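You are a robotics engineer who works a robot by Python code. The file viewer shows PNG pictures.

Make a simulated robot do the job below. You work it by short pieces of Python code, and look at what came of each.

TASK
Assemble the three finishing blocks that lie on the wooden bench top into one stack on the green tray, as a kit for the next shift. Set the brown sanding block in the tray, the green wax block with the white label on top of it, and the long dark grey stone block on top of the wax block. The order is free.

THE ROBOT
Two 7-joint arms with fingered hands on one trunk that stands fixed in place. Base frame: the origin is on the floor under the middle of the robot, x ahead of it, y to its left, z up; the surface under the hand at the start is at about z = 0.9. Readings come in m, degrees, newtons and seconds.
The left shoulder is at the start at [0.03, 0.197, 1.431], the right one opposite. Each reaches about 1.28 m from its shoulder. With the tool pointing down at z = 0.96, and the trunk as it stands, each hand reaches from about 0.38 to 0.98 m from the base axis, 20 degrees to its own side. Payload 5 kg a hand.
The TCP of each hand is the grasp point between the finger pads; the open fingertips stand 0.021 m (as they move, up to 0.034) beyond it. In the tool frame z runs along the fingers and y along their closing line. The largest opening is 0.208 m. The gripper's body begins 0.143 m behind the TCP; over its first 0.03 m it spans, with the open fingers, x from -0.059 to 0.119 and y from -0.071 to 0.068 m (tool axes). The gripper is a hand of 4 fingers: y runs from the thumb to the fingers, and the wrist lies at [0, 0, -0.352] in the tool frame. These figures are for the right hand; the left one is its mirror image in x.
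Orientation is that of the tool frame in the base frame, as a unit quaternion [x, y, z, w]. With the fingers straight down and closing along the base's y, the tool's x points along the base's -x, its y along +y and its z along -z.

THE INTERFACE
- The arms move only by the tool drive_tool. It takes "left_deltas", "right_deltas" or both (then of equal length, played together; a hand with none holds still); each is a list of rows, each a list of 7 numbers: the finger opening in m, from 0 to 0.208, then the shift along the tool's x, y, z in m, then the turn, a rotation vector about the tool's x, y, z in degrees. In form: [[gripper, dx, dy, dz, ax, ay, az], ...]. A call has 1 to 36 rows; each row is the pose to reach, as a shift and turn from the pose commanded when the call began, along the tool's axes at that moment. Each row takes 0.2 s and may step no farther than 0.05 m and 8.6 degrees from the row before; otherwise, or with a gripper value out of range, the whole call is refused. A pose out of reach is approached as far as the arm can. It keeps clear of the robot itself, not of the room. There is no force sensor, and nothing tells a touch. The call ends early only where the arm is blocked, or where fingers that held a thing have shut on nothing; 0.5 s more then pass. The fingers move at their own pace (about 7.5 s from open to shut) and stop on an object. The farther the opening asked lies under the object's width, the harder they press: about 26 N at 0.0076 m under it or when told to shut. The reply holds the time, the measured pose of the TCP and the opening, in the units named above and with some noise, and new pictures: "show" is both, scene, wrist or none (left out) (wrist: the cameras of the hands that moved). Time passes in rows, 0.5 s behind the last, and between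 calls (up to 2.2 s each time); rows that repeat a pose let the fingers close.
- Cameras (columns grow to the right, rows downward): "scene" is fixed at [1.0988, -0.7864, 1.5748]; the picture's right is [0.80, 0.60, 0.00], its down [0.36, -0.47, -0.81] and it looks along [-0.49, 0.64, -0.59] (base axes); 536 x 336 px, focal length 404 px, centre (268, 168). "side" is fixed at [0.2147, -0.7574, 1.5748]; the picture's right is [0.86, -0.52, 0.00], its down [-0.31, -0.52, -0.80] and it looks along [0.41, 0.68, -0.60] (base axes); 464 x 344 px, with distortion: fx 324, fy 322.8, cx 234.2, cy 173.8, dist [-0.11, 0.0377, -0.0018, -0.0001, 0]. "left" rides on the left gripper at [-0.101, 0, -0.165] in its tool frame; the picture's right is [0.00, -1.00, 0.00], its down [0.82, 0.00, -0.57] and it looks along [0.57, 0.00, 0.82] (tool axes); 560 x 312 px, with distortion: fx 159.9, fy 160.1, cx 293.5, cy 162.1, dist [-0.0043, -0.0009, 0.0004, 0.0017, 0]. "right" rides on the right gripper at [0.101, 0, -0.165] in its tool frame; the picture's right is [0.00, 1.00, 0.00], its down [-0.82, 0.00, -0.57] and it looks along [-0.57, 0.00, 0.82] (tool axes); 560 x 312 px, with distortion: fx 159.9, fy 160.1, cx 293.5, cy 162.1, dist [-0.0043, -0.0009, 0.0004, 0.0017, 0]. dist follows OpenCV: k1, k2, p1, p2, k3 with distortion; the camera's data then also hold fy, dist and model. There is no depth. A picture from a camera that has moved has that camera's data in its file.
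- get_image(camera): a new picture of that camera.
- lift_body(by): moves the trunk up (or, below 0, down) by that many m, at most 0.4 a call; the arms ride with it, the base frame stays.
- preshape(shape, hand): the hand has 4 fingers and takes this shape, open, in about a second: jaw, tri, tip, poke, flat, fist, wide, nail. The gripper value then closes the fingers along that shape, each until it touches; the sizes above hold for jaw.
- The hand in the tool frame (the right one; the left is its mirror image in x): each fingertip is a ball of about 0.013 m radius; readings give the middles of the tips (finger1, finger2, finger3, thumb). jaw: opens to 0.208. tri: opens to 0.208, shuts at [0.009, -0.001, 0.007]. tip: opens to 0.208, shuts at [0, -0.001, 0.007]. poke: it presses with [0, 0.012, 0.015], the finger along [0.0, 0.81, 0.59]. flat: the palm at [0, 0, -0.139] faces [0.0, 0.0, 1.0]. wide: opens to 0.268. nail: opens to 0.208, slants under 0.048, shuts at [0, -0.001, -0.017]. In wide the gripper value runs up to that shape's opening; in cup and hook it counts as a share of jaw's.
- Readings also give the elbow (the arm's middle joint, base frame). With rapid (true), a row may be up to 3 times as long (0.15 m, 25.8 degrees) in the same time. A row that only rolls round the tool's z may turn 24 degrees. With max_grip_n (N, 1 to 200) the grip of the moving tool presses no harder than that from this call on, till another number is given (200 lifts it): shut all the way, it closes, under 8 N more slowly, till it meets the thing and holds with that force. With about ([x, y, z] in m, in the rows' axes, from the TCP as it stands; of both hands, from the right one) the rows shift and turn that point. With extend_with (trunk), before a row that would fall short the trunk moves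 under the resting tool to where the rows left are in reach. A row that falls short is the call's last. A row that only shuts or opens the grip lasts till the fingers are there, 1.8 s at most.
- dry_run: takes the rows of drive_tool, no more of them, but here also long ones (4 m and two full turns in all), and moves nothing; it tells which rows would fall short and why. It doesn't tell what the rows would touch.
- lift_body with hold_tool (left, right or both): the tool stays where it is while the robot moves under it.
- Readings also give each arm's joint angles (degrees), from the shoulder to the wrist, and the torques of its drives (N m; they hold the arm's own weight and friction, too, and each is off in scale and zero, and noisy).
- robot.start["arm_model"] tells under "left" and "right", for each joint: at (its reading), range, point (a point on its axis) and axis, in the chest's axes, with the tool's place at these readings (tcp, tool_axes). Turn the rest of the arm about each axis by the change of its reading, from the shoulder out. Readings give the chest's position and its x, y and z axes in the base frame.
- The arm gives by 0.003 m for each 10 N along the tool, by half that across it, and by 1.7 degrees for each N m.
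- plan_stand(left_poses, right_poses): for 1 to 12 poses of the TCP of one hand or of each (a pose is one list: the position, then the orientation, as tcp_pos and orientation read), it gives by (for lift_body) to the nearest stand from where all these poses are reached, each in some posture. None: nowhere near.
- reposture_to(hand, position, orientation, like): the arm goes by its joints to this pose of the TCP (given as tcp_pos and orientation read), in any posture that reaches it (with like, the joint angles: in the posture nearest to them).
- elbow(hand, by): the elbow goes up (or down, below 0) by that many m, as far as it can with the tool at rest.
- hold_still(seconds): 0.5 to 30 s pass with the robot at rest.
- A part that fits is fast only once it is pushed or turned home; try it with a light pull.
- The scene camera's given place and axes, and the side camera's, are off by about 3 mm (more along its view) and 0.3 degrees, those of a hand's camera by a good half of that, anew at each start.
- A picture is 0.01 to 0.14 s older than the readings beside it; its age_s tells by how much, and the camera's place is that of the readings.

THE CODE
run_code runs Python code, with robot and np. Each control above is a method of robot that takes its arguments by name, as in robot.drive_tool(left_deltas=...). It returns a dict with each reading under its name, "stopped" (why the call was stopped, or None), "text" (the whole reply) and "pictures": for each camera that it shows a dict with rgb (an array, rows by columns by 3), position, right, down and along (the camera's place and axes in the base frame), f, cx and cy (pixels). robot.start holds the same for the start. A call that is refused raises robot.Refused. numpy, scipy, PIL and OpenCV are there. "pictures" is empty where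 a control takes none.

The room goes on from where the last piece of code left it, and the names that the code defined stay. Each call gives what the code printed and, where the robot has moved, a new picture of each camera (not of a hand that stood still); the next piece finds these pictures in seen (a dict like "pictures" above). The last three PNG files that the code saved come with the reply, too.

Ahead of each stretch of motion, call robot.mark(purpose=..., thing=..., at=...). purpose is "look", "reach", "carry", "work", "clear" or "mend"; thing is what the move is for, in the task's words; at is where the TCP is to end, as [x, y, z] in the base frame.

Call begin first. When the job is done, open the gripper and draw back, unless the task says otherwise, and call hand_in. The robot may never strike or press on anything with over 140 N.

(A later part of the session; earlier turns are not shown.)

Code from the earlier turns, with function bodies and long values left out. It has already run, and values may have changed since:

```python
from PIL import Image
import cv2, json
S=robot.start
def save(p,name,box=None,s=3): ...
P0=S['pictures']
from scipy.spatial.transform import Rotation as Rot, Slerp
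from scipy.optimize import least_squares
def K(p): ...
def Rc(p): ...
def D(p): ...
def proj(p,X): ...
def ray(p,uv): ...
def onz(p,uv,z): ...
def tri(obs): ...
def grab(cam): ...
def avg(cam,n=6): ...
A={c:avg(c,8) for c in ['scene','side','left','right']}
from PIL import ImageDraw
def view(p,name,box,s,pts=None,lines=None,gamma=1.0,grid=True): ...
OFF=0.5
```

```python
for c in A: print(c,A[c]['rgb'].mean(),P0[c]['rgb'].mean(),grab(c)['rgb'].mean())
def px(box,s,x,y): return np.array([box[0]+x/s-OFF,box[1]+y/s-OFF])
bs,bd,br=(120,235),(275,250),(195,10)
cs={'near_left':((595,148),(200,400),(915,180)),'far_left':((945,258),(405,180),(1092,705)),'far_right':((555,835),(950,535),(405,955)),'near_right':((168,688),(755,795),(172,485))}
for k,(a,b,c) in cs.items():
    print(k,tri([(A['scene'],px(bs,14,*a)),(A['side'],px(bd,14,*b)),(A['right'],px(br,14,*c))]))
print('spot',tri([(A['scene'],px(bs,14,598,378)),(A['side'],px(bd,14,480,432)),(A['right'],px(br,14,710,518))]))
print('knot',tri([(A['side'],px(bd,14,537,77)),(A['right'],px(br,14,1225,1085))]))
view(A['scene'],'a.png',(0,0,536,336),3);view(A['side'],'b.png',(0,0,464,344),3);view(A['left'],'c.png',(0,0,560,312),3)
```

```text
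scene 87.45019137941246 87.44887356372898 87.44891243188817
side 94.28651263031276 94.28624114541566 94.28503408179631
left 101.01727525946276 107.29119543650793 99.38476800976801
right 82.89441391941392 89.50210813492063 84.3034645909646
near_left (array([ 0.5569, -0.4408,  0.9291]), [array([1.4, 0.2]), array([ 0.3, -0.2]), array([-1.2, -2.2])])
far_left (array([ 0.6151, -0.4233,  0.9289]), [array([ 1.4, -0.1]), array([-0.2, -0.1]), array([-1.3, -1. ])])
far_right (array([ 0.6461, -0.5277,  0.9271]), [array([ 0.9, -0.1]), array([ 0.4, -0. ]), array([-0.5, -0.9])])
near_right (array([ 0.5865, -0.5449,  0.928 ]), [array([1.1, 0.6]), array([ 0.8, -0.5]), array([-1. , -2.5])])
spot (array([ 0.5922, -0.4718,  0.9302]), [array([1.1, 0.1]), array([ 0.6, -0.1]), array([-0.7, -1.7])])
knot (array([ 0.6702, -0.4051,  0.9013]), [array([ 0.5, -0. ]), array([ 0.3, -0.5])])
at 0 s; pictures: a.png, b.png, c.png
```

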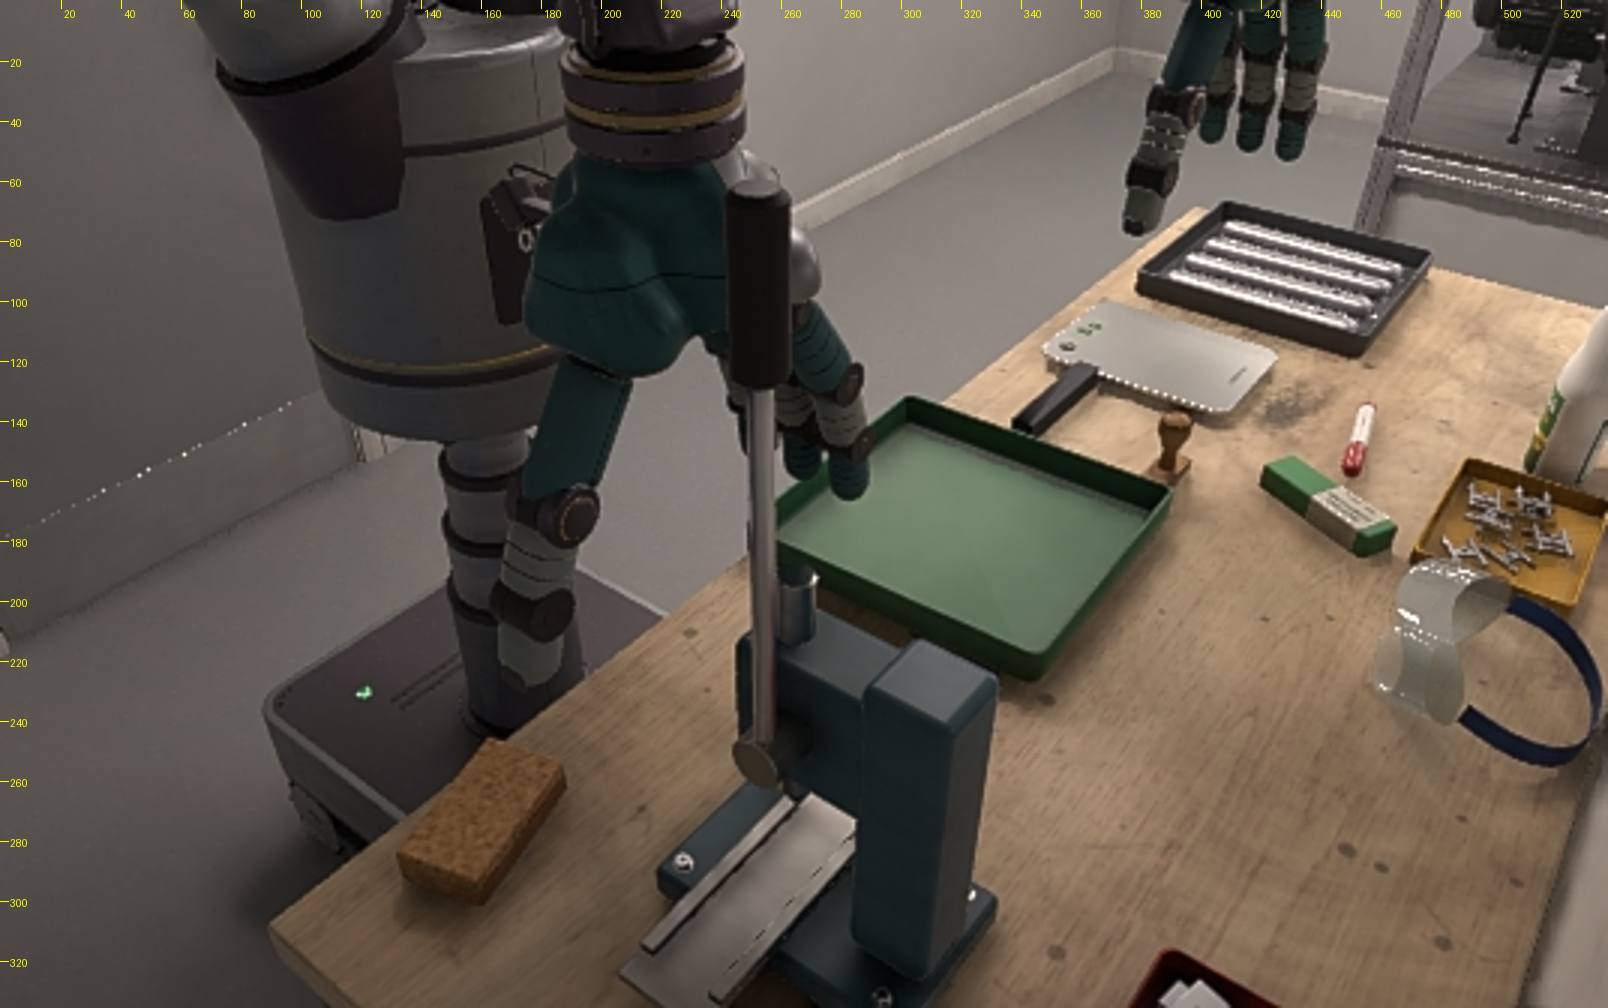

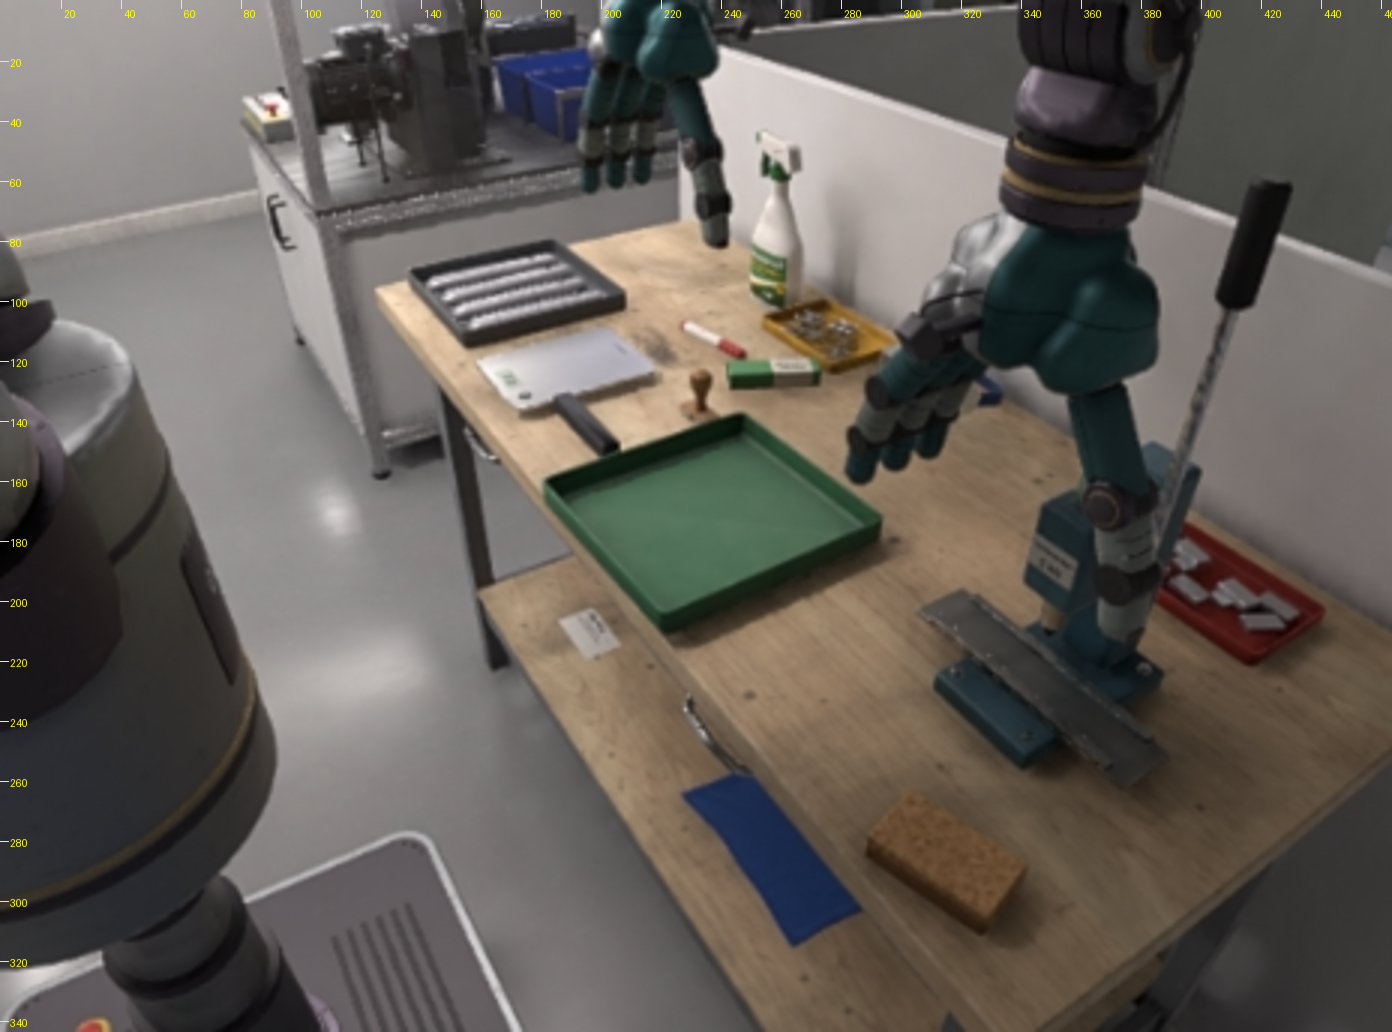

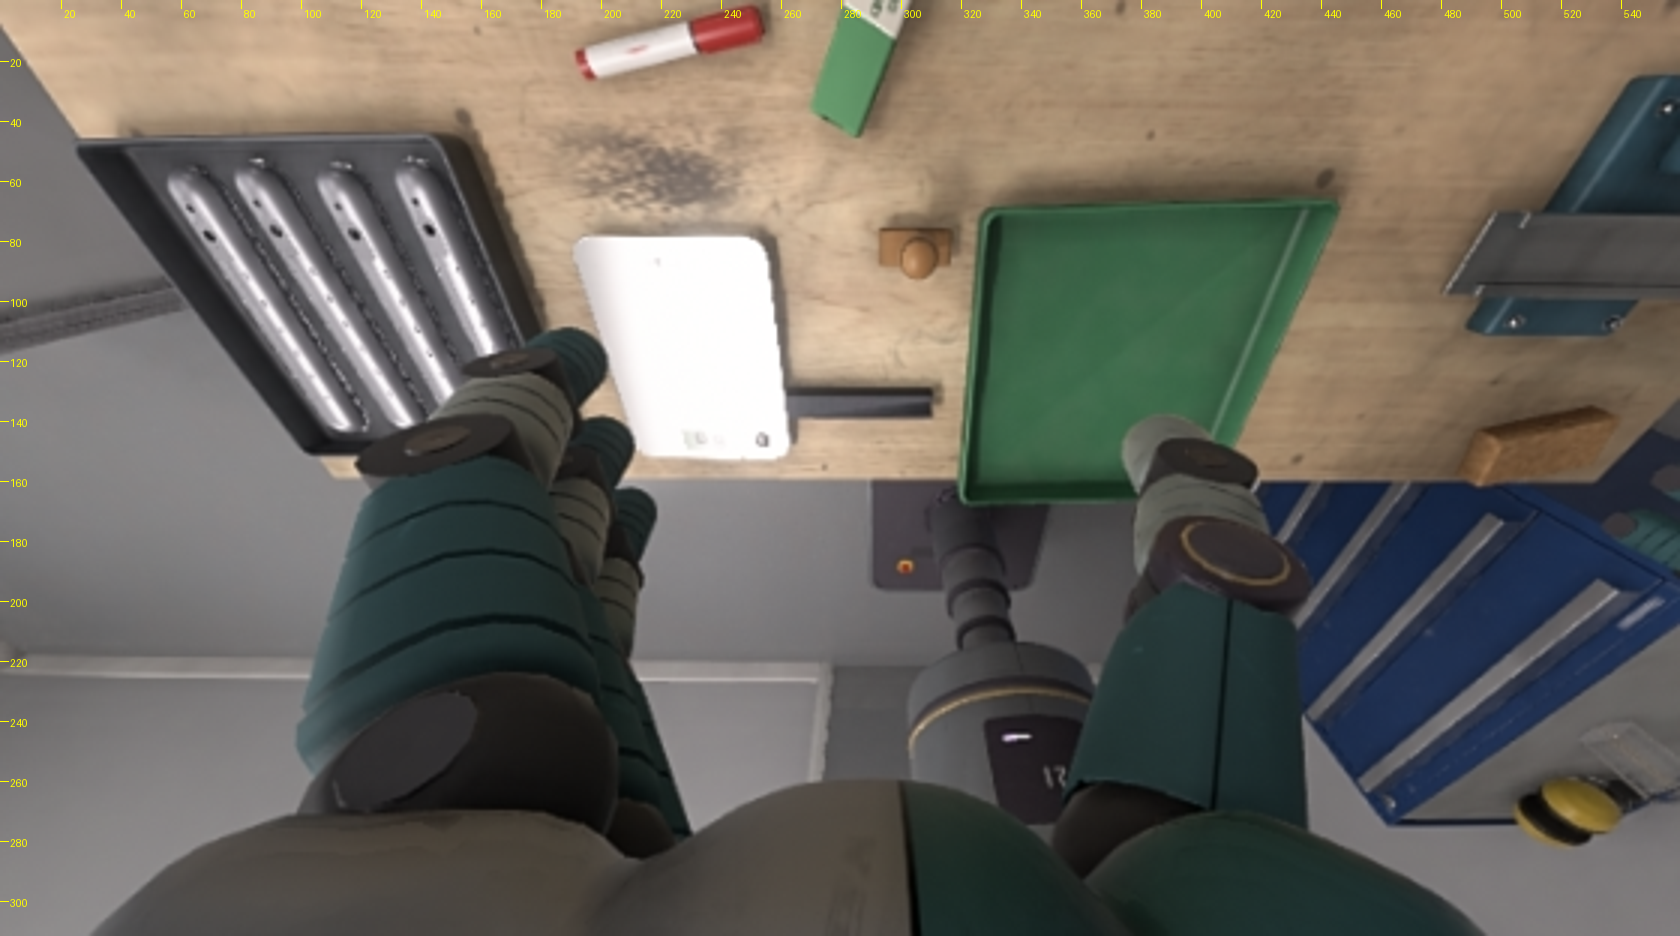

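```python
view(A['scene'],'a.png',(325,110,385,155),20,gamma=0.6);view(A['side'],'b.png',(170,120,220,160),24,gamma=0.6);view(A['left'],'c.png',(250,110,330,160),16,gamma=0.6)
```

```text
at 0 s; pictures: a.png, b.png, c.png
```

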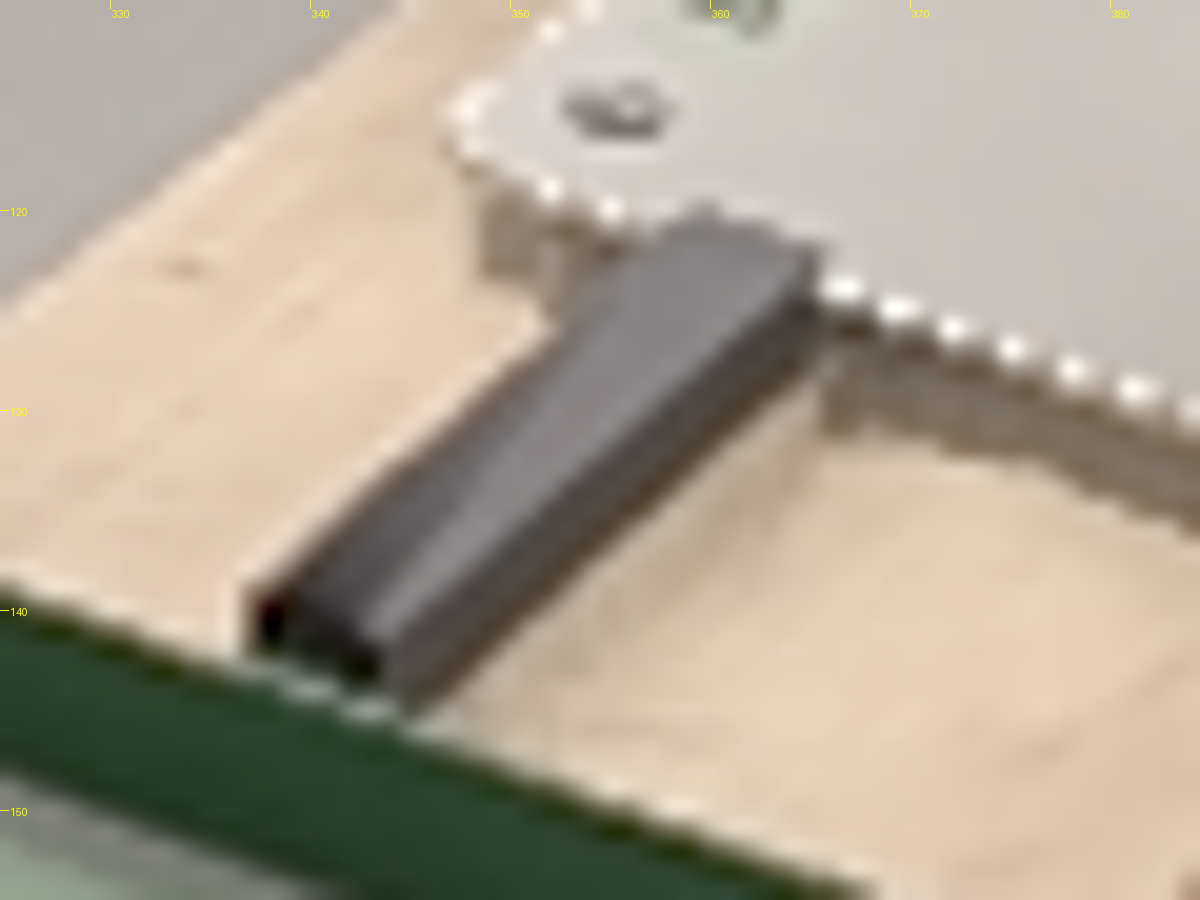

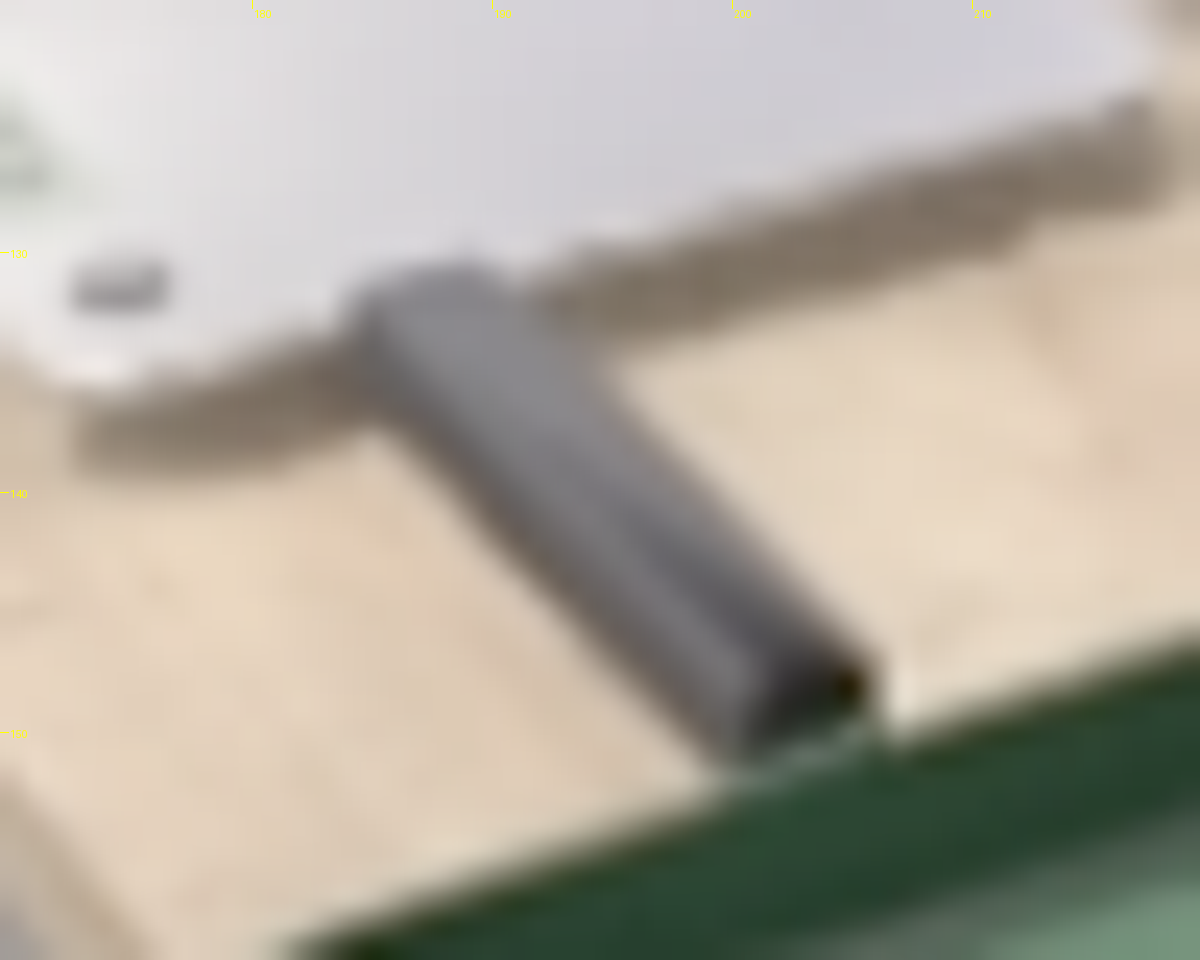

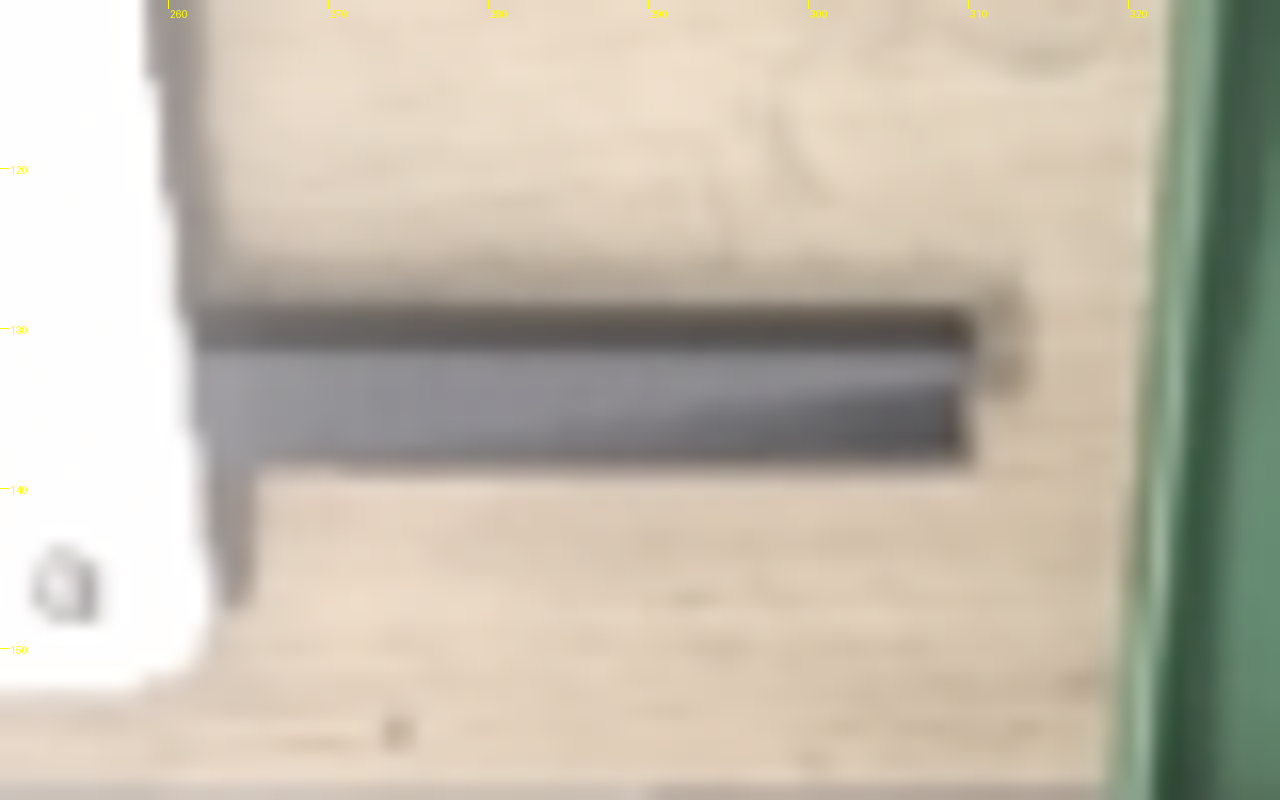

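```python
view(A['scene'],'a.png',(410,140,480,195),18,gamma=0.7);view(A['side'],'b.png',(232,108,282,138),24,gamma=0.7);view(A['left'],'c.png',(250,0,330,55),16,gamma=0.7)
```

```text
at 0 s; pictures: a.png, b.png, c.png
```

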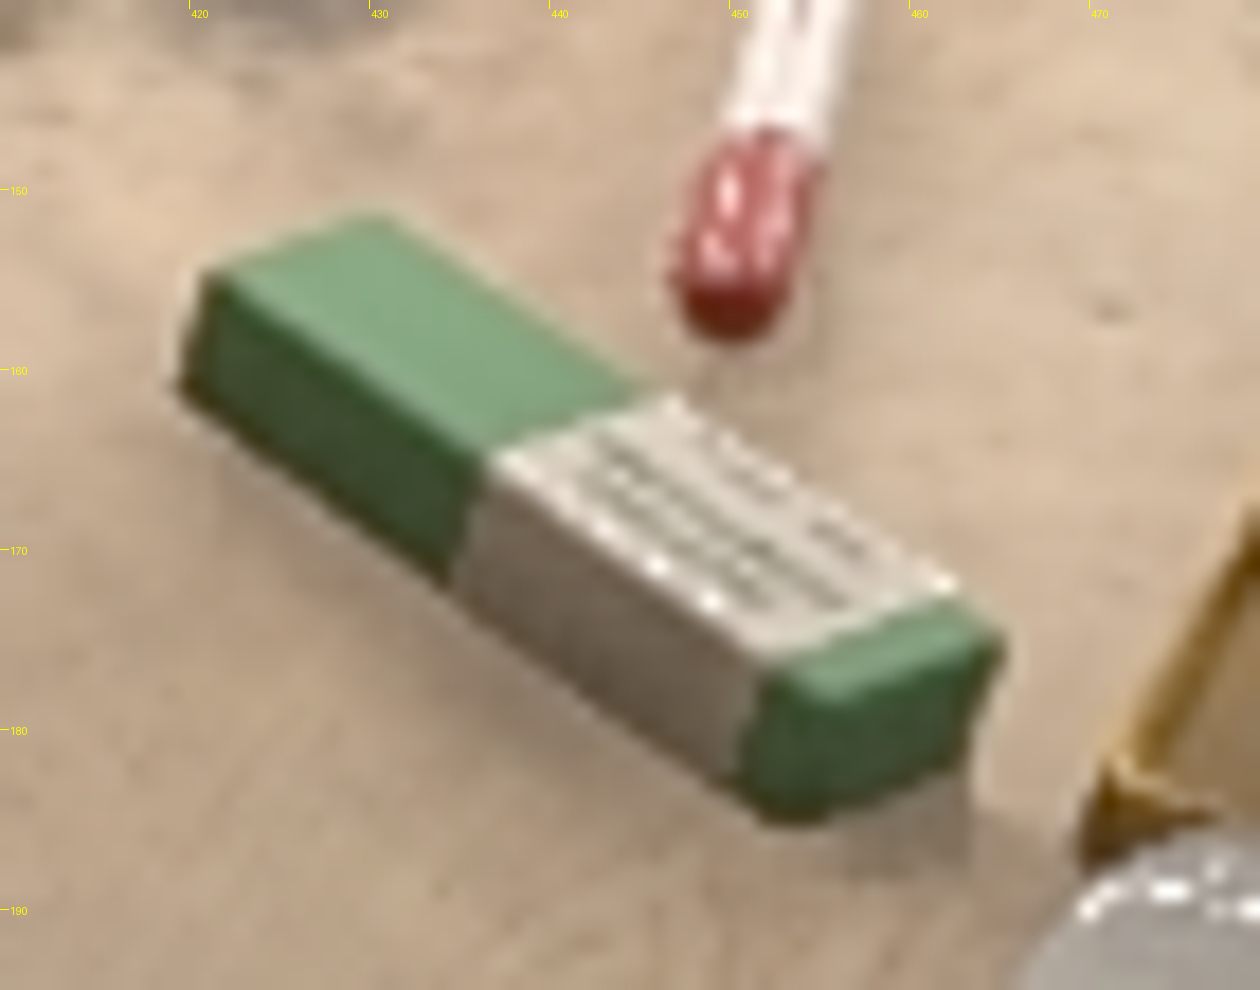

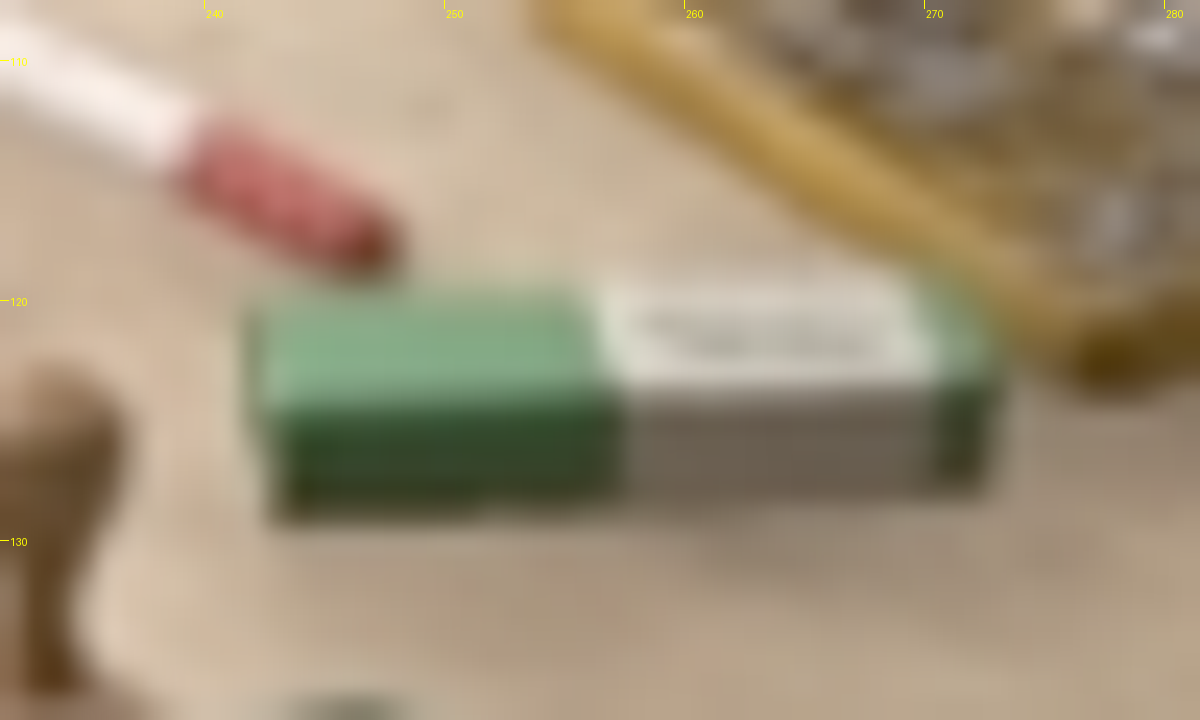

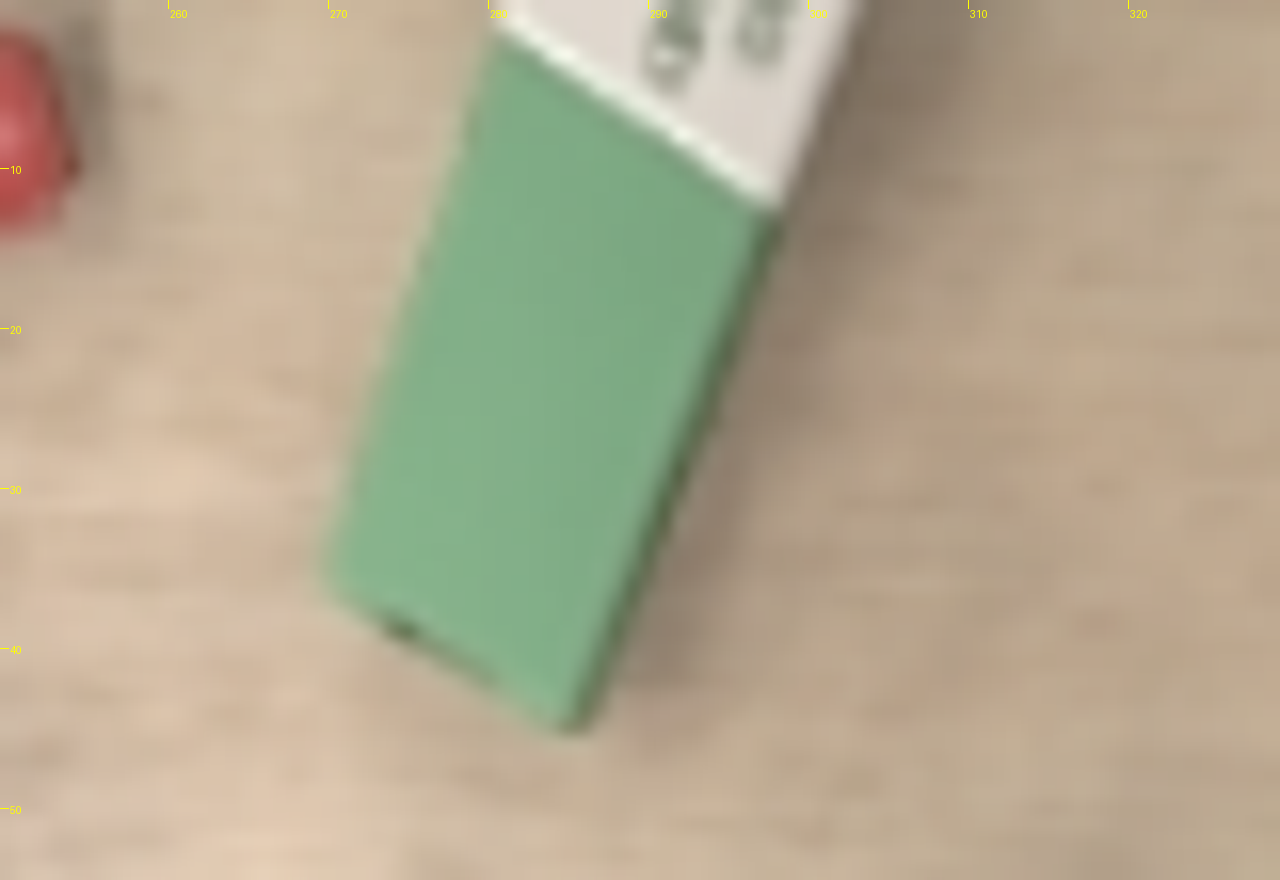

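```python
sc,sd,lf,rt=A['scene'],A['side'],A['left'],A['right']
OBS={}
def add(name,**kw):
    OBS[name]={k:np.array(v,float) for k,v in kw.items()}
    print(name,tri([(A[k],np.array(v,float)) for k,v in kw.items()]))
for k,(a,b,c) in cs.items(): add('sand_'+k,scene=px(bs,14,*a),side=px(bd,14,*b),right=px(br,14,*c))
add('sand_spot',scene=px(bs,14,598,378),side=px(bd,14,480,432),right=px(br,14,710,518))
add('T_knot1',side=px(bd,14,537,77),right=px(br,14,1225,1085))
s1=lambda x,y:px((325,110),20,x,y); d1=lambda x,y:px((170,120),24,x,y); l1=lambda x,y:px((250,110),16,x,y)
add('st_far_left',scene=s1(828,245),side=d1(480,255),left=l1(192,352))
add('st_near_left',scene=s1(700,208),side=d1(345,290),left=l1(202,466))
add('st_far_right',scene=s1(385,645),side=d1(875,650),left=l1(972,352))
add('st_near_right',scene=s1(245,595),side=d1(745,690),left=l1(968,466))
add('T_knot2',scene=s1(186,268),left=l1(397,732))
add('scalebtn',scene=s1(620,110),side=d1(122,285),left=l1(66,587))
s2=lambda x,y:px((410,140),18,x,y); d2=lambda x,y:px((232,108),24,x,y); l2=lambda x,y:px((250,0),16,x,y)
add('wax_near_right',scene=s2(205,270),side=d2(272,412),left=l2(565,740))
add('wax_near_left',scene=s2(378,207),side=d2(248,300),left=l2(318,585))
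add('wax_lab_right',scene=s2(487,458),side=d2(622,392),left=l2(770,212))
add('wax_lab_left',scene=s2(672,392),side=d2(588,285),left=l2(495,25))
add('wax_far_right',scene=s2(830,705),side=d2(1003,378))
add('wax_far_left',scene=s2(1010,632),side=d2(960,270))
add('wax_bot_near_right',scene=s2(175,395),side=d2(272,528))
add('wax_bot_far_right',scene=s2(790,835),side=d2(990,497))
add('wax_bot_lab',scene=s2(447,590),side=d2(622,512))
f3=lambda x,y:px((0,0),3,x,y)
add('T_knot3',scene=f3(1045,700),side=f3(893,541),left=f3(1325,178))
add('T_knot4',scene=f3(690,633),side=f3(749,694),left=f3(1297,459),right=f3(1078,105))
add('T_corner',scene=f3(270,925),right=f3(509,58),left=f3(1597,481))
add('tray_far_left',scene=f3(1172,488),side=f3(743,413),left=f3(983,208),right=f3(1468,448))
add('tray_near_left',scene=f3(908,396),side=f3(544,481),left=f3(961,503))
add('tray_far_right',scene=f3(1040,660),side=f3(882,517),left=f3(1339,201))
add('tray_near_right',side=f3(665,615),right=f3(1296,31))
add('stamp_top',scene=f3(1176,424),side=f3(701,379),left=f3(919,259),right=f3(1596,434))
add('lever_top',scene=f3(757,190),side=f3(1272,186))
add('press_top',scene=f3(797,575),right=f3(862,648))
add('marker_cap',scene=f3(1352,468),side=f3(742,353),left=f3(762,22))
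add('marker_end',scene=f3(1369,405),side=f3(682,325),left=f3(580,65))
for n,uv in {'ytray_a':(1411,556),'ytray_b':(1467,460),'goggle':(1375,680),'goggle2':(1410,570),'bottle':(1550,470)}.items(): print(n,onz(sc,f3(*uv),0.92))
```

```text
sand_near_left (array([ 0.5569, -0.4408,  0.9291]), [array([1.4, 0.2]), array([ 0.3, -0.2]), array([-1.2, -2.2])])
sand_far_left (array([ 0.6151, -0.4233,  0.9289]), [array([ 1.4, -0.1]), array([-0.2, -0.1]), array([-1.3, -1. ])])
sand_far_right (array([ 0.6461, -0.5277,  0.9271]), [array([ 0.9, -0.1]), array([ 0.4, -0. ]), array([-0.5, -0.9])])
sand_near_right (array([ 0.5865, -0.5449,  0.928 ]), [array([1.1, 0.6]), array([ 0.8, -0.5]), array([-1. , -2.5])])
sand_spot (array([ 0.5922, -0.4718,  0.9302]), [array([1.1, 0.1]), array([ 0.6, -0.1]), array([-0.7, -1.7])])
T_knot1 (array([ 0.6702, -0.4051,  0.9013]), [array([ 0.5, -0. ]), array([ 0.3, -0.5])])
st_far_left (array([0.6605, 0.3262, 0.9212]), [array([ 0.1, -0.4]), array([0.5, 0.5]), array([-0.4,  0.5])])
st_near_left (array([0.6366, 0.3275, 0.9202]), [array([-0. , -0.6]), array([0.7, 0.6]), array([-0.5,  0.4])])
st_far_right (array([0.6603, 0.1796, 0.9196]), [array([ 0.6, -0.7]), array([0.5, 0.8]), array([-0.2,  0.5])])
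st_near_right (array([0.6369, 0.1787, 0.9202]), [array([ 0.6, -0.7]), array([0.4, 0.8]), array([-0.1,  0.5])])
T_knot2 (array([0.5612, 0.2957, 0.895 ]), [array([0.1, 0.1]), array([-0. ,  0.1])])
scalebtn (array([0.6074, 0.3582, 0.9153]), [array([ 0.1, -0.5]), array([0.5, 0.6]), array([-0.3,  0.3])])
wax_near_right (array([0.8701, 0.251 , 0.921 ]), [array([ 0. , -1.1]), array([0.4, 0.7]), array([-0.4, -0.2])])
wax_near_left (array([0.8867, 0.2843, 0.9228]), [array([ 0.2, -1.2]), array([0.5, 0.8]), array([-0.4,  0.1])])
wax_lab_right (array([0.9246, 0.2232, 0.923 ]), [array([ 0.2, -1. ]), array([0.4, 0.6]), array([-0.3,  0.1])])
wax_lab_left (array([0.9417, 0.258 , 0.9235]), [array([ 0.2, -1.1]), array([0.5, 0.7]), array([-0.4,  0.1])])
wax_far_right (array([0.9858, 0.1947, 0.9214]), [array([ 0.5, -1.2]), array([0.2, 0.8])])
wax_far_left (array([1.002 , 0.229 , 0.9223]), [array([ 0.6, -1.4]), array([0.3, 0.9])])
wax_bot_near_right (array([0.8713, 0.2534, 0.8959]), [array([ 0.5, -1.1]), array([0.2, 0.8])])
wax_bot_far_right (array([0.9863, 0.1962, 0.8964]), [array([ 0.5, -1.2]), array([0.3, 0.8])])
wax_bot_lab (array([0.9252, 0.2231, 0.8983]), [array([ 0.5, -1.1]), array([0.2, 0.7])])
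T_knot3 (array([ 0.8444, -0.1337,  0.8961]), [array([ 1.2, -0.7]), array([0.4, 0.7]), array([-0.4,  1. ])])
T_knot4 (array([ 0.5752, -0.2461,  0.8976]), [array([1.1, 0.3]), array([0.4, 1. ]), array([0.5, 0.6]), array([ 1.3, -0.6])])
T_corner (array([ 0.5472, -0.6186,  0.8982]), [array([1.8, 1.4]), array([-0.8, -1.3]), array([0.5, 0.7])])
tray_far_left (array([0.8229, 0.1495, 0.9283]), [array([ 1.5, -0.2]), array([-0.1,  0.3]), array([0.4, 1.3]), array([-0.4, -0.2])])
tray_near_left (array([0.537 , 0.1381, 0.9295]), [array([ 0.6, -0.3]), array([-0.4,  0.4]), array([ 0.4, -0.1])])
tray_far_right (array([ 0.8313, -0.1264,  0.9287]), [array([ 0.9, -1.7]), array([0.8, 1.1]), array([-0.6,  0.5])])
tray_near_right (array([ 0.5447, -0.1417,  0.9335]), [array([0.4, 0.4]), array([ 1.2, -0.6])])
stamp_top (array([0.793 , 0.2026, 0.9609]), [array([-0.1, -0.5]), array([0.3, 0.5]), array([-0.5,  0.4]), array([-0.4,  0.6])])
lever_top (array([ 0.8147, -0.4411,  1.397 ]), [array([-0.3,  1.2]), array([-0.1, -0.8])])
press_top (array([ 0.7934, -0.3892,  1.1624]), [array([-0.2,  0.1]), array([0.2, 0.2])])
marker_cap (array([0.9355, 0.3166, 0.9093]), [array([-0.2, -1.2]), array([0.9, 0.8]), array([-1. ,  0.2])])
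marker_end (array([0.9127, 0.454 , 0.9046]), [array([-0.2, -0.8]), array([0.8, 0.7]), array([-1. ,  0.6])])
ytray_a [1.02350082 0.18603158 0.92      ]
ytray_b [1.02516198 0.37358296 0.92      ]
goggle [1.04402033 0.01084805 0.92      ]
goggle2 [1.02817736 0.16553656 0.92      ]
bottle [1.09273338 0.40313931 0.92      ]
at 0 s; pictures: none, as the robot has not moved
```

```python
cams=['scene','side','left','right']
def corr(p,c):
    q=dict(p);R=Rc(p); u,_,vt=np.linalg.svd(R);R=u@vt
    q['position']=p['position']+R.T@c[:3]
    R2=Rot.from_rotvec(c[3:]).as_matrix()@R
    q['right'],q['down'],q['along']=R2; return q
names=list(OBS)
X0=np.array([tri([(A[k],v) for k,v in OBS[n].items()])[0] for n in names])
def ba(off):
    def res(x):
        C=x[:24].reshape(4,6);zt=x[24];X=x[25:].reshape(-1,3);r=[]
        Q={k:corr(A[k],C[i]) for i,k in enumerate(cams)}
        for n,Xi in zip(names,X):
            sg=1.0 if n.startswith(('tray','lever','press','marker','T_corner')) else 0.4
            for k,uv in OBS[n].items(): r+=list((proj(Q[k],Xi)[0]-uv-off)/sg)
            if n.startswith(('T_','wax_bot')): r.append((Xi[2]-zt)/0.0007)
        for i in range(4):
            s=1 if i<2 else 0.55
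            r+=list(C[i,:3]/(s*np.array([.002,.002,.004])))+list(C[i,3:]/np.radians(0.22*s))
        r.append((zt-0.9)/0.004)
        return np.array(r)
    o=least_squares(res,np.r_[np.zeros(24),0.9,X0.ravel()],x_scale=0.001)
    return o
for off in [0,0.5]:
    o=ba(off);print(off,o.cost,o.x[24]);C=o.x[:24].reshape(4,6);print((C[:,:3]*1000).round(1),np.degrees(C[:,3:]).round(2))
    X=dict(zip(names,o.x[25:].reshape(-1,3)))
    for n in names: print(' ',n,X[n].round(4))
def Rdown(yaw): return Rot.from_euler('z',yaw,degrees=True)*Rot.from_quat([0,1,0,0])
def pose(p,yaw): return list(p)+list(Rdown(yaw).as_quat())
print(robot.plan_stand(left_poses=[pose([0.936,0.24,0.922],-26),pose([0.936,0.24,1.03],-26),pose([0.648,0.253,0.922],-90),pose([0.684,0.005,0.95],-90)],right_poses=[pose([0.6,-0.484,0.924],-74),pose([0.684,0.005,0.93],-90)])['text'])
```

```text
0 32.59557851069488 0.8968249305852607
[[ 1.1  1.8  1.6]
 [-0.2 -0.2  1. ]
 [ 0.1  0.7 -1.2]
 [-0.   0.1 -0.6]] [[ 0.   -0.02  0.53]
 [ 0.16 -0.12  0.11]
 [ 0.05 -0.04 -0.01]
 [-0.04  0.11 -0.12]]
  sand_near_left [ 0.5584 -0.4407  0.925 ]
  sand_far_left [ 0.6165 -0.4232  0.9249]
  sand_far_right [ 0.6478 -0.5281  0.9238]
  sand_near_right [ 0.5884 -0.5454  0.9246]
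  sand_spot [ 0.5938 -0.4721  0.9266]
  T_knot1 [ 0.6715 -0.406   0.8971]
  st_far_left [0.6605 0.3252 0.9204]
  st_near_left [0.6365 0.3263 0.9193]
  st_far_right [0.6603 0.1784 0.9183]
  st_near_right [0.6369 0.1775 0.9188]
  T_knot2 [0.5615 0.2947 0.8967]
  scalebtn [0.6072 0.3572 0.9142]
  wax_near_right [0.87   0.2501 0.9206]
  wax_near_left [0.8868 0.2834 0.9222]
  wax_lab_right [0.9248 0.2224 0.9229]
  wax_lab_left [0.9419 0.257  0.9235]
  wax_far_right [0.9858 0.1929 0.922 ]
  wax_far_left [1.0018 0.2268 0.923 ]
  wax_bot_near_right [0.8715 0.2504 0.8967]
  wax_bot_far_right [0.9865 0.1946 0.8968]
  wax_bot_lab [0.9255 0.223  0.8971]
  T_knot3 [ 0.8456 -0.1352  0.8965]
  T_knot4 [ 0.576  -0.2472  0.8968]
  T_corner [ 0.548  -0.6192  0.8969]
  tray_far_left [0.8235 0.1489 0.9282]
  tray_near_left [0.5369 0.1367 0.9282]
  tray_far_right [ 0.8324 -0.1285  0.9281]
  tray_near_right [ 0.5452 -0.1423  0.932 ]
  stamp_top [0.7933 0.2016 0.961 ]
  lever_top [ 0.8154 -0.4413  1.3957]
  press_top [ 0.7955 -0.3898  1.1611]
  marker_cap [0.9358 0.3148 0.9097]
  marker_end [0.9131 0.4515 0.9059]
0.5 31.06726016475404 0.8982444384032399
[[ 1.1  1.2  2.3]
 [-0.2 -0.8  1.6]
 [-0.1  0.2 -1. ]
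 [-0.4 -0.2 -1. ]] [[-0.08  0.05  0.54]
 [ 0.06 -0.05  0.13]
 [-0.   -0.02 -0.01]
 [-0.06  0.14 -0.1 ]]
  sand_near_left [ 0.5586 -0.4404  0.9262]
  sand_far_left [ 0.6167 -0.4228  0.9261]
  sand_far_right [ 0.648  -0.5276  0.925 ]
  sand_near_right [ 0.5886 -0.5449  0.9258]
  sand_spot [ 0.594  -0.4717  0.9277]
  T_knot1 [ 0.6717 -0.4056  0.8985]
  st_far_left [0.6605 0.3237 0.922 ]
  st_near_left [0.6366 0.3248 0.9209]
  st_far_right [0.6604 0.1773 0.9199]
  st_near_right [0.637  0.1764 0.9204]
  T_knot2 [0.5617 0.2933 0.8981]
  scalebtn [0.6073 0.3556 0.9159]
  wax_near_right [0.8697 0.2491 0.922 ]
  wax_near_left [0.8864 0.2824 0.9236]
  wax_lab_right [0.9244 0.2216 0.9243]
  wax_lab_left [0.9415 0.2561 0.9249]
  wax_far_right [0.9852 0.1917 0.9236]
  wax_far_left [1.0011 0.2255 0.9246]
  wax_bot_near_right [0.8712 0.2494 0.8982]
  wax_bot_far_right [0.9858 0.1936 0.8983]
  wax_bot_lab [0.925  0.222  0.8985]
  T_knot3 [ 0.8452 -0.1354  0.8979]
  T_knot4 [ 0.5762 -0.2472  0.8982]
  T_corner [ 0.5483 -0.6185  0.8983]
  tray_far_left [0.8233 0.1482 0.9297]
  tray_near_left [0.5372 0.1357 0.9298]
  tray_far_right [ 0.8322 -0.1286  0.9293]
  tray_near_right [ 0.5454 -0.1426  0.9333]
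  stamp_top [0.7931 0.2007 0.9624]
  lever_top [ 0.8152 -0.441   1.3961]
  press_top [ 0.7953 -0.3895  1.1619]
  marker_cap [0.9353 0.3137 0.9111]
  marker_end [0.9127 0.4501 0.9074]
by: None
at 0 s; pictures: scene, side
```

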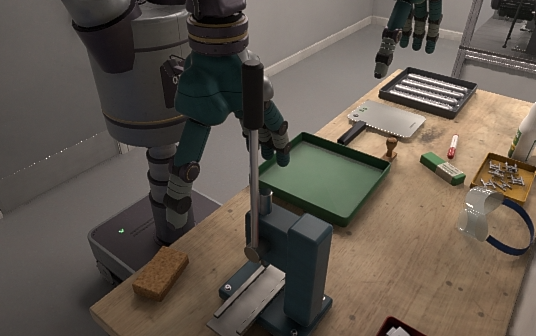

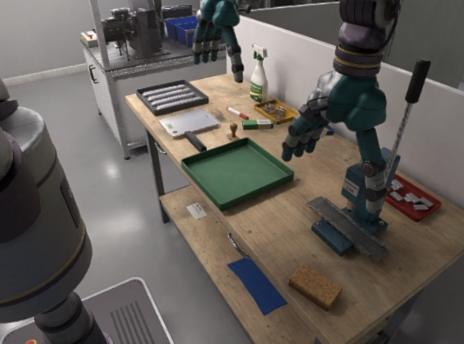

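```python
CC=dict(zip(cams,C)); OFF=0.0
def fix(p,cam): return corr(p,CC[cam])
for h,p,y in [('left',[0.936,0.24,0.922],-26),('left',[0.936,0.24,0.97],-26),('left',[0.936,0.24,1.03],-26),('left',[0.648,0.253,0.922],-90),('left',[0.684,0.005,0.95],-90),('right',[0.6,-0.484,0.924],-74),('right',[0.684,0.005,0.93],-90)]:
    print(h,p,robot.plan_stand(**{h+'_poses':[pose(p,y)]})['text'])
CMD={'left':(np.array([0.76,0.2292,1.2]),Rdown(0)),'right':(np.array([0.7027,-0.3779,1.1401]),Rdown(0))}
def rows(h,poses):
    p0,R0=CMD[h]
    return [[float(g)]+list(map(float,R0.inv().apply(np.array(p)-p0)))+list(map(float,(R0.inv()*R).as_rotvec(degrees=True))) for g,p,R in poses]
for h,p,y in [('left',[0.936,0.24,0.922],-26),('left',[0.936,0.24,1.0],-26),('right',[0.6,-0.484,0.924],-74)]:
    print(robot.dry_run(**{h+'_deltas':rows(h,[(0.1,p,Rdown(y))])})['text'])
```

```text
left [0.936, 0.24, 0.922] by: None
left [0.936, 0.24, 0.97] by: None
left [0.936, 0.24, 1.03] by: None
left [0.648, 0.253, 0.922] by: 0.0
left [0.684, 0.005, 0.95] by: 0.0
right [0.6, -0.484, 0.924] by: 0.0
right [0.684, 0.005, 0.93] by: 0.0
every row is in reach
left fingertips at the last pose, as now bent (base frame): [[1.019, 0.33, 0.915], [0.985, 0.347, 0.915], [0.952, 0.363, 0.915], [0.882, 0.134, 0.917]]
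every row is in reach
left fingertips at the last pose, as now bent (base frame): [[1.019, 0.33, 0.993], [0.985, 0.347, 0.993], [0.952, 0.363, 0.993], [0.882, 0.134, 0.995]]
every row is in reach
right fingertips at the last pose, as now bent (base frame): [[0.7, -0.417, 0.917], [0.711, -0.452, 0.917], [0.721, -0.488, 0.917], [0.485, -0.517, 0.92]]
at 0 s; pictures: scene, side
```

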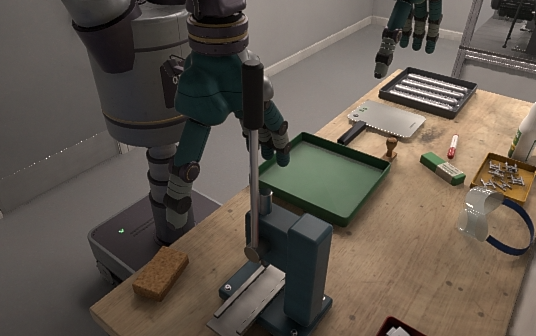

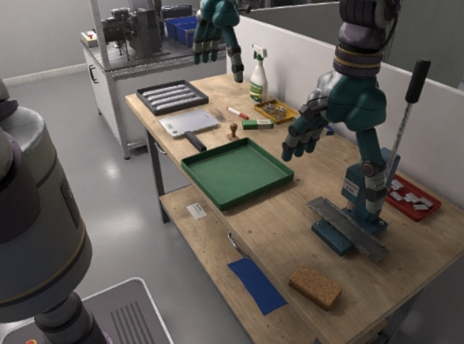

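```python
F={k:fix(A[k],k) for k in cams}
f3=lambda x,y:np.array([x/3,y/3])
def T(**kw): return tri([(F[k],np.array(v,float)) for k,v in kw.items()])
print('base fl',T(side=f3(934,675),right=f3(941,335)))
print('base fr',T(side=f3(1022,755),right=f3(797,337),scene=f3(657,870)))
print('plate nl',T(side=f3(918,610),right=f3(1024,386)))
print('plate nr',T(side=f3(1123,785),right=f3(716,390),scene=f3(619,972)))
print('head top fl',T(side=f3(1043,503),right=f3(912,555)))
print('head top fr',T(scene=f3(738,640),right=f3(815,555)))
def sm(t,a=0,b=1):
    t=np.clip((t-a)/(b-a),0,1); return t*t*(3-2*t)
def check(rw):
    r=np.array([[0]*7]+rw); dp=np.linalg.norm(np.diff(r[:,1:4],axis=0),axis=1)
    Rr=Rot.from_rotvec(r[:,4:],degrees=True); da=np.degrees((Rr[:-1].inv()*Rr[1:]).magnitude())
    return len(rw),dp.max().round(4),da.max().round(2)
def rep(r,h):
    print('t',r['t'],'stopped',r['stopped'])
    for k in ['tcp_pos','orientation','width','fingertips','joint angles','joint torques','elbow']: print(' ',k,r[h+'_'+k])
    R=Rot.from_quat(r[h+'_orientation']); print('  tips base',(R.apply(r[h+'_fingertips'])+r[h+'_tcp_pos']).round(4).tolist())
    print('  rot err',(R*CMD[h][1].inv()).as_rotvec(degrees=True).round(2),'pos err',(np.array(r[h+'_tcp_pos'])-CMD[h][0]).round(4),'chest',r['chest position'])
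def go(h,poses,dry=False,**kw):
    rw=rows(h,poses); print(check(rw))
    d=robot.dry_run(**{h+'_deltas':rw})
    if dry or 'every row is in reach' not in d['text']: print(d['text']); return None
    r=robot.drive_tool(**{h+'_deltas':rw},**kw)
    if r['stopped'] is None: CMD[h]=(np.array(poses[-1][1],float),poses[-1][2])
    else: print(r['text'])
    rep(r,h); return r
sandc=np.mean([X['sand_'+k] for k in cs],0)
ax=(X['sand_near_left']+X['sand_far_left']-X['sand_near_right']-X['sand_far_right'])/2
print(sandc,np.linalg.norm(ax),np.degrees(np.arctan2(ax[1],ax[0]))-180)
p0=CMD['right'][0]; pg=np.array([0.603,-0.484,0.985]); N=20
path=[]
for i in range(1,N+1):
    t=i/N; p=p0+(pg-p0)*np.array([sm(t,0,.6),sm(t,0,.8),sm(t,.1,1)]); y=-74.1*sm(t,.1,.95)
    path.append((0.09,p,Rdown(y)))
    w=max(0.09,0.208-0.027*0.2*i); e=max(0.1,w/2+0.035)
    print(i,p.round(3),round(y),(p+Rdown(y).apply([[sx*0.063,sy*e,0] for sx in(-1,1) for sy in (-1,1)]))[:,0].max().round(3))
go('right',path,dry=True)
```

```text
base fl (array([ 0.7219, -0.3332,  0.9232]), [array([-0.4, -0. ]), array([-0.3,  0.3])])
base fr (array([ 0.7253, -0.4465,  0.919 ]), [array([0.3, 0.9]), array([0.8, 0.9]), array([-0.5, -0.8])])
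plate nl (array([ 0.7624, -0.2626,  0.9308]), [array([-0.3, -0. ]), array([-0.3,  0.3])])
plate nr (array([ 0.7648, -0.5189,  0.9303]), [array([-0.2,  0.6]), array([0.1, 0.6]), array([ 0. , -0.5])])
head top fl (array([ 0.7732, -0.3647,  1.1211]), [array([-0.,  0.]), array([-0.,  0.])])
head top fr (array([ 0.7736, -0.4143,  1.1211]), [array([-0.5,  0.3]), array([0.5, 0.4])])
[ 0.60295744 -0.48391925  0.92576462] 0.1090255233910382 -73.68299045412236
1 [ 0.701 -0.379  1.14 ] 0 0.764
2 [ 0.695 -0.382  1.14 ] 0 0.758
3 [ 0.687 -0.388  1.139] -1 0.752
4 [ 0.677 -0.394  1.135] -3 0.746
5 [ 0.665 -0.403  1.129] -6 0.741
6 [ 0.653 -0.411  1.121] -10 0.737
7 [ 0.641 -0.421  1.111] -15 0.733
8 [ 0.629 -0.431  1.1  ] -21 0.73
9 [ 0.619 -0.441  1.088] -27 0.727
10 [ 0.61  -0.45   1.075] -34 0.725
11 [ 0.605 -0.459  1.063] -40 0.724
12 [ 0.603 -0.467  1.05 ] -47 0.724
13 [ 0.603 -0.474  1.037] -53 0.724
14 [ 0.603 -0.479  1.025] -59 0.722
15 [ 0.603 -0.483  1.014] -64 0.721
16 [ 0.603 -0.484  1.005] -68 0.719
17 [ 0.603 -0.484  0.996] -71 0.718
18 [ 0.603 -0.484  0.99 ] -73 0.717
19 [ 0.603 -0.484  0.986] -74 0.716
20 [ 0.603 -0.484  0.985] -74 0.716
(20, np.float64(0.0188), np.float64(6.53))
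every row is in reach
right fingertips at the last pose, as now bent (base frame): [[0.704, -0.417, 0.978], [0.714, -0.453, 0.978], [0.724, -0.488, 0.978], [0.488, -0.517, 0.981]]
at 0 s; pictures: scene, side
```

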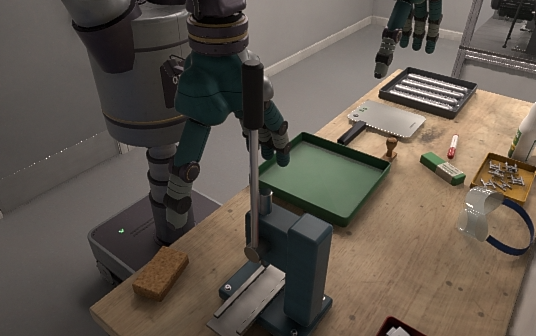

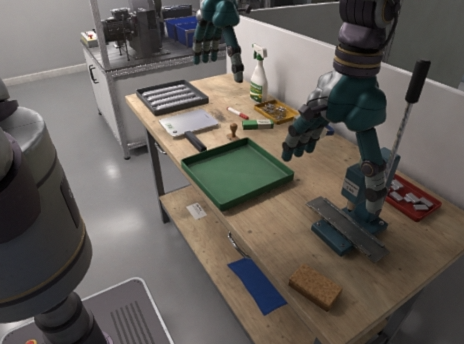

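```python
robot.mark(purpose='reach',thing='brown sanding block',at=[0.603,-0.484,0.93])
r=go('right',path)
def box(c,yaw,L,W,z0,z1):
    R=Rot.from_euler('z',yaw,degrees=True); q=[R.apply([a*L/2,b*W/2,0])+[c[0],c[1],0] for a,b in[(1,1),(1,-1),(-1,-1),(-1,1)]]
    l=[]
    for i in range(4):
        a,b=q[i],q[(i+1)%4]; l+=[(a+[0,0,z1],b+[0,0,z1]),(a+[0,0,z0],b+[0,0,z0]),(a+[0,0,z0],a+[0,0,z1])]
    return l
ZT=0.898
p=fix(avg('right',3),'right')
view(p,'a.png',(180,20,400,220),5,lines=box(sandc,-74,0.109,0.061,ZT,0.9265),gamma=0.7)
```

```text
(20, np.float64(0.0188), np.float64(6.53))
t 5.2 stopped None
  tcp_pos [0.6023, -0.4856, 0.9867]
  orientation [0.6, 0.8, 0.0, -0.002]
  width 0.0891
  fingertips [[0.0378, 0.057, 0.0086], [0.0002, 0.0573, 0.0077], [-0.0372, 0.057, 0.0083], [-0.0004, -0.0594, 0.0058]]
  joint angles [15.8, 40.8, -16.1, 102.7, -15.1, 29.1, -30.9]
  joint torques [-22.48, -61.24, 3.72, -15.56, 0.27, 0.32, -0.11]
  elbow [0.3581, -0.4113, 1.7092]
  tips base [[0.6464, -0.4333, 0.9781], [0.6572, -0.4693, 0.9789], [0.6674, -0.5053, 0.9781], [0.5454, -0.5026, 0.981]]
  rot err [0.14 0.18 0.36] pos err [-0.0007 -0.0016  0.0017] chest [0.0065, -0.001, 1.4297]
at 5 s; pictures: scene, right, side, a.png
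```

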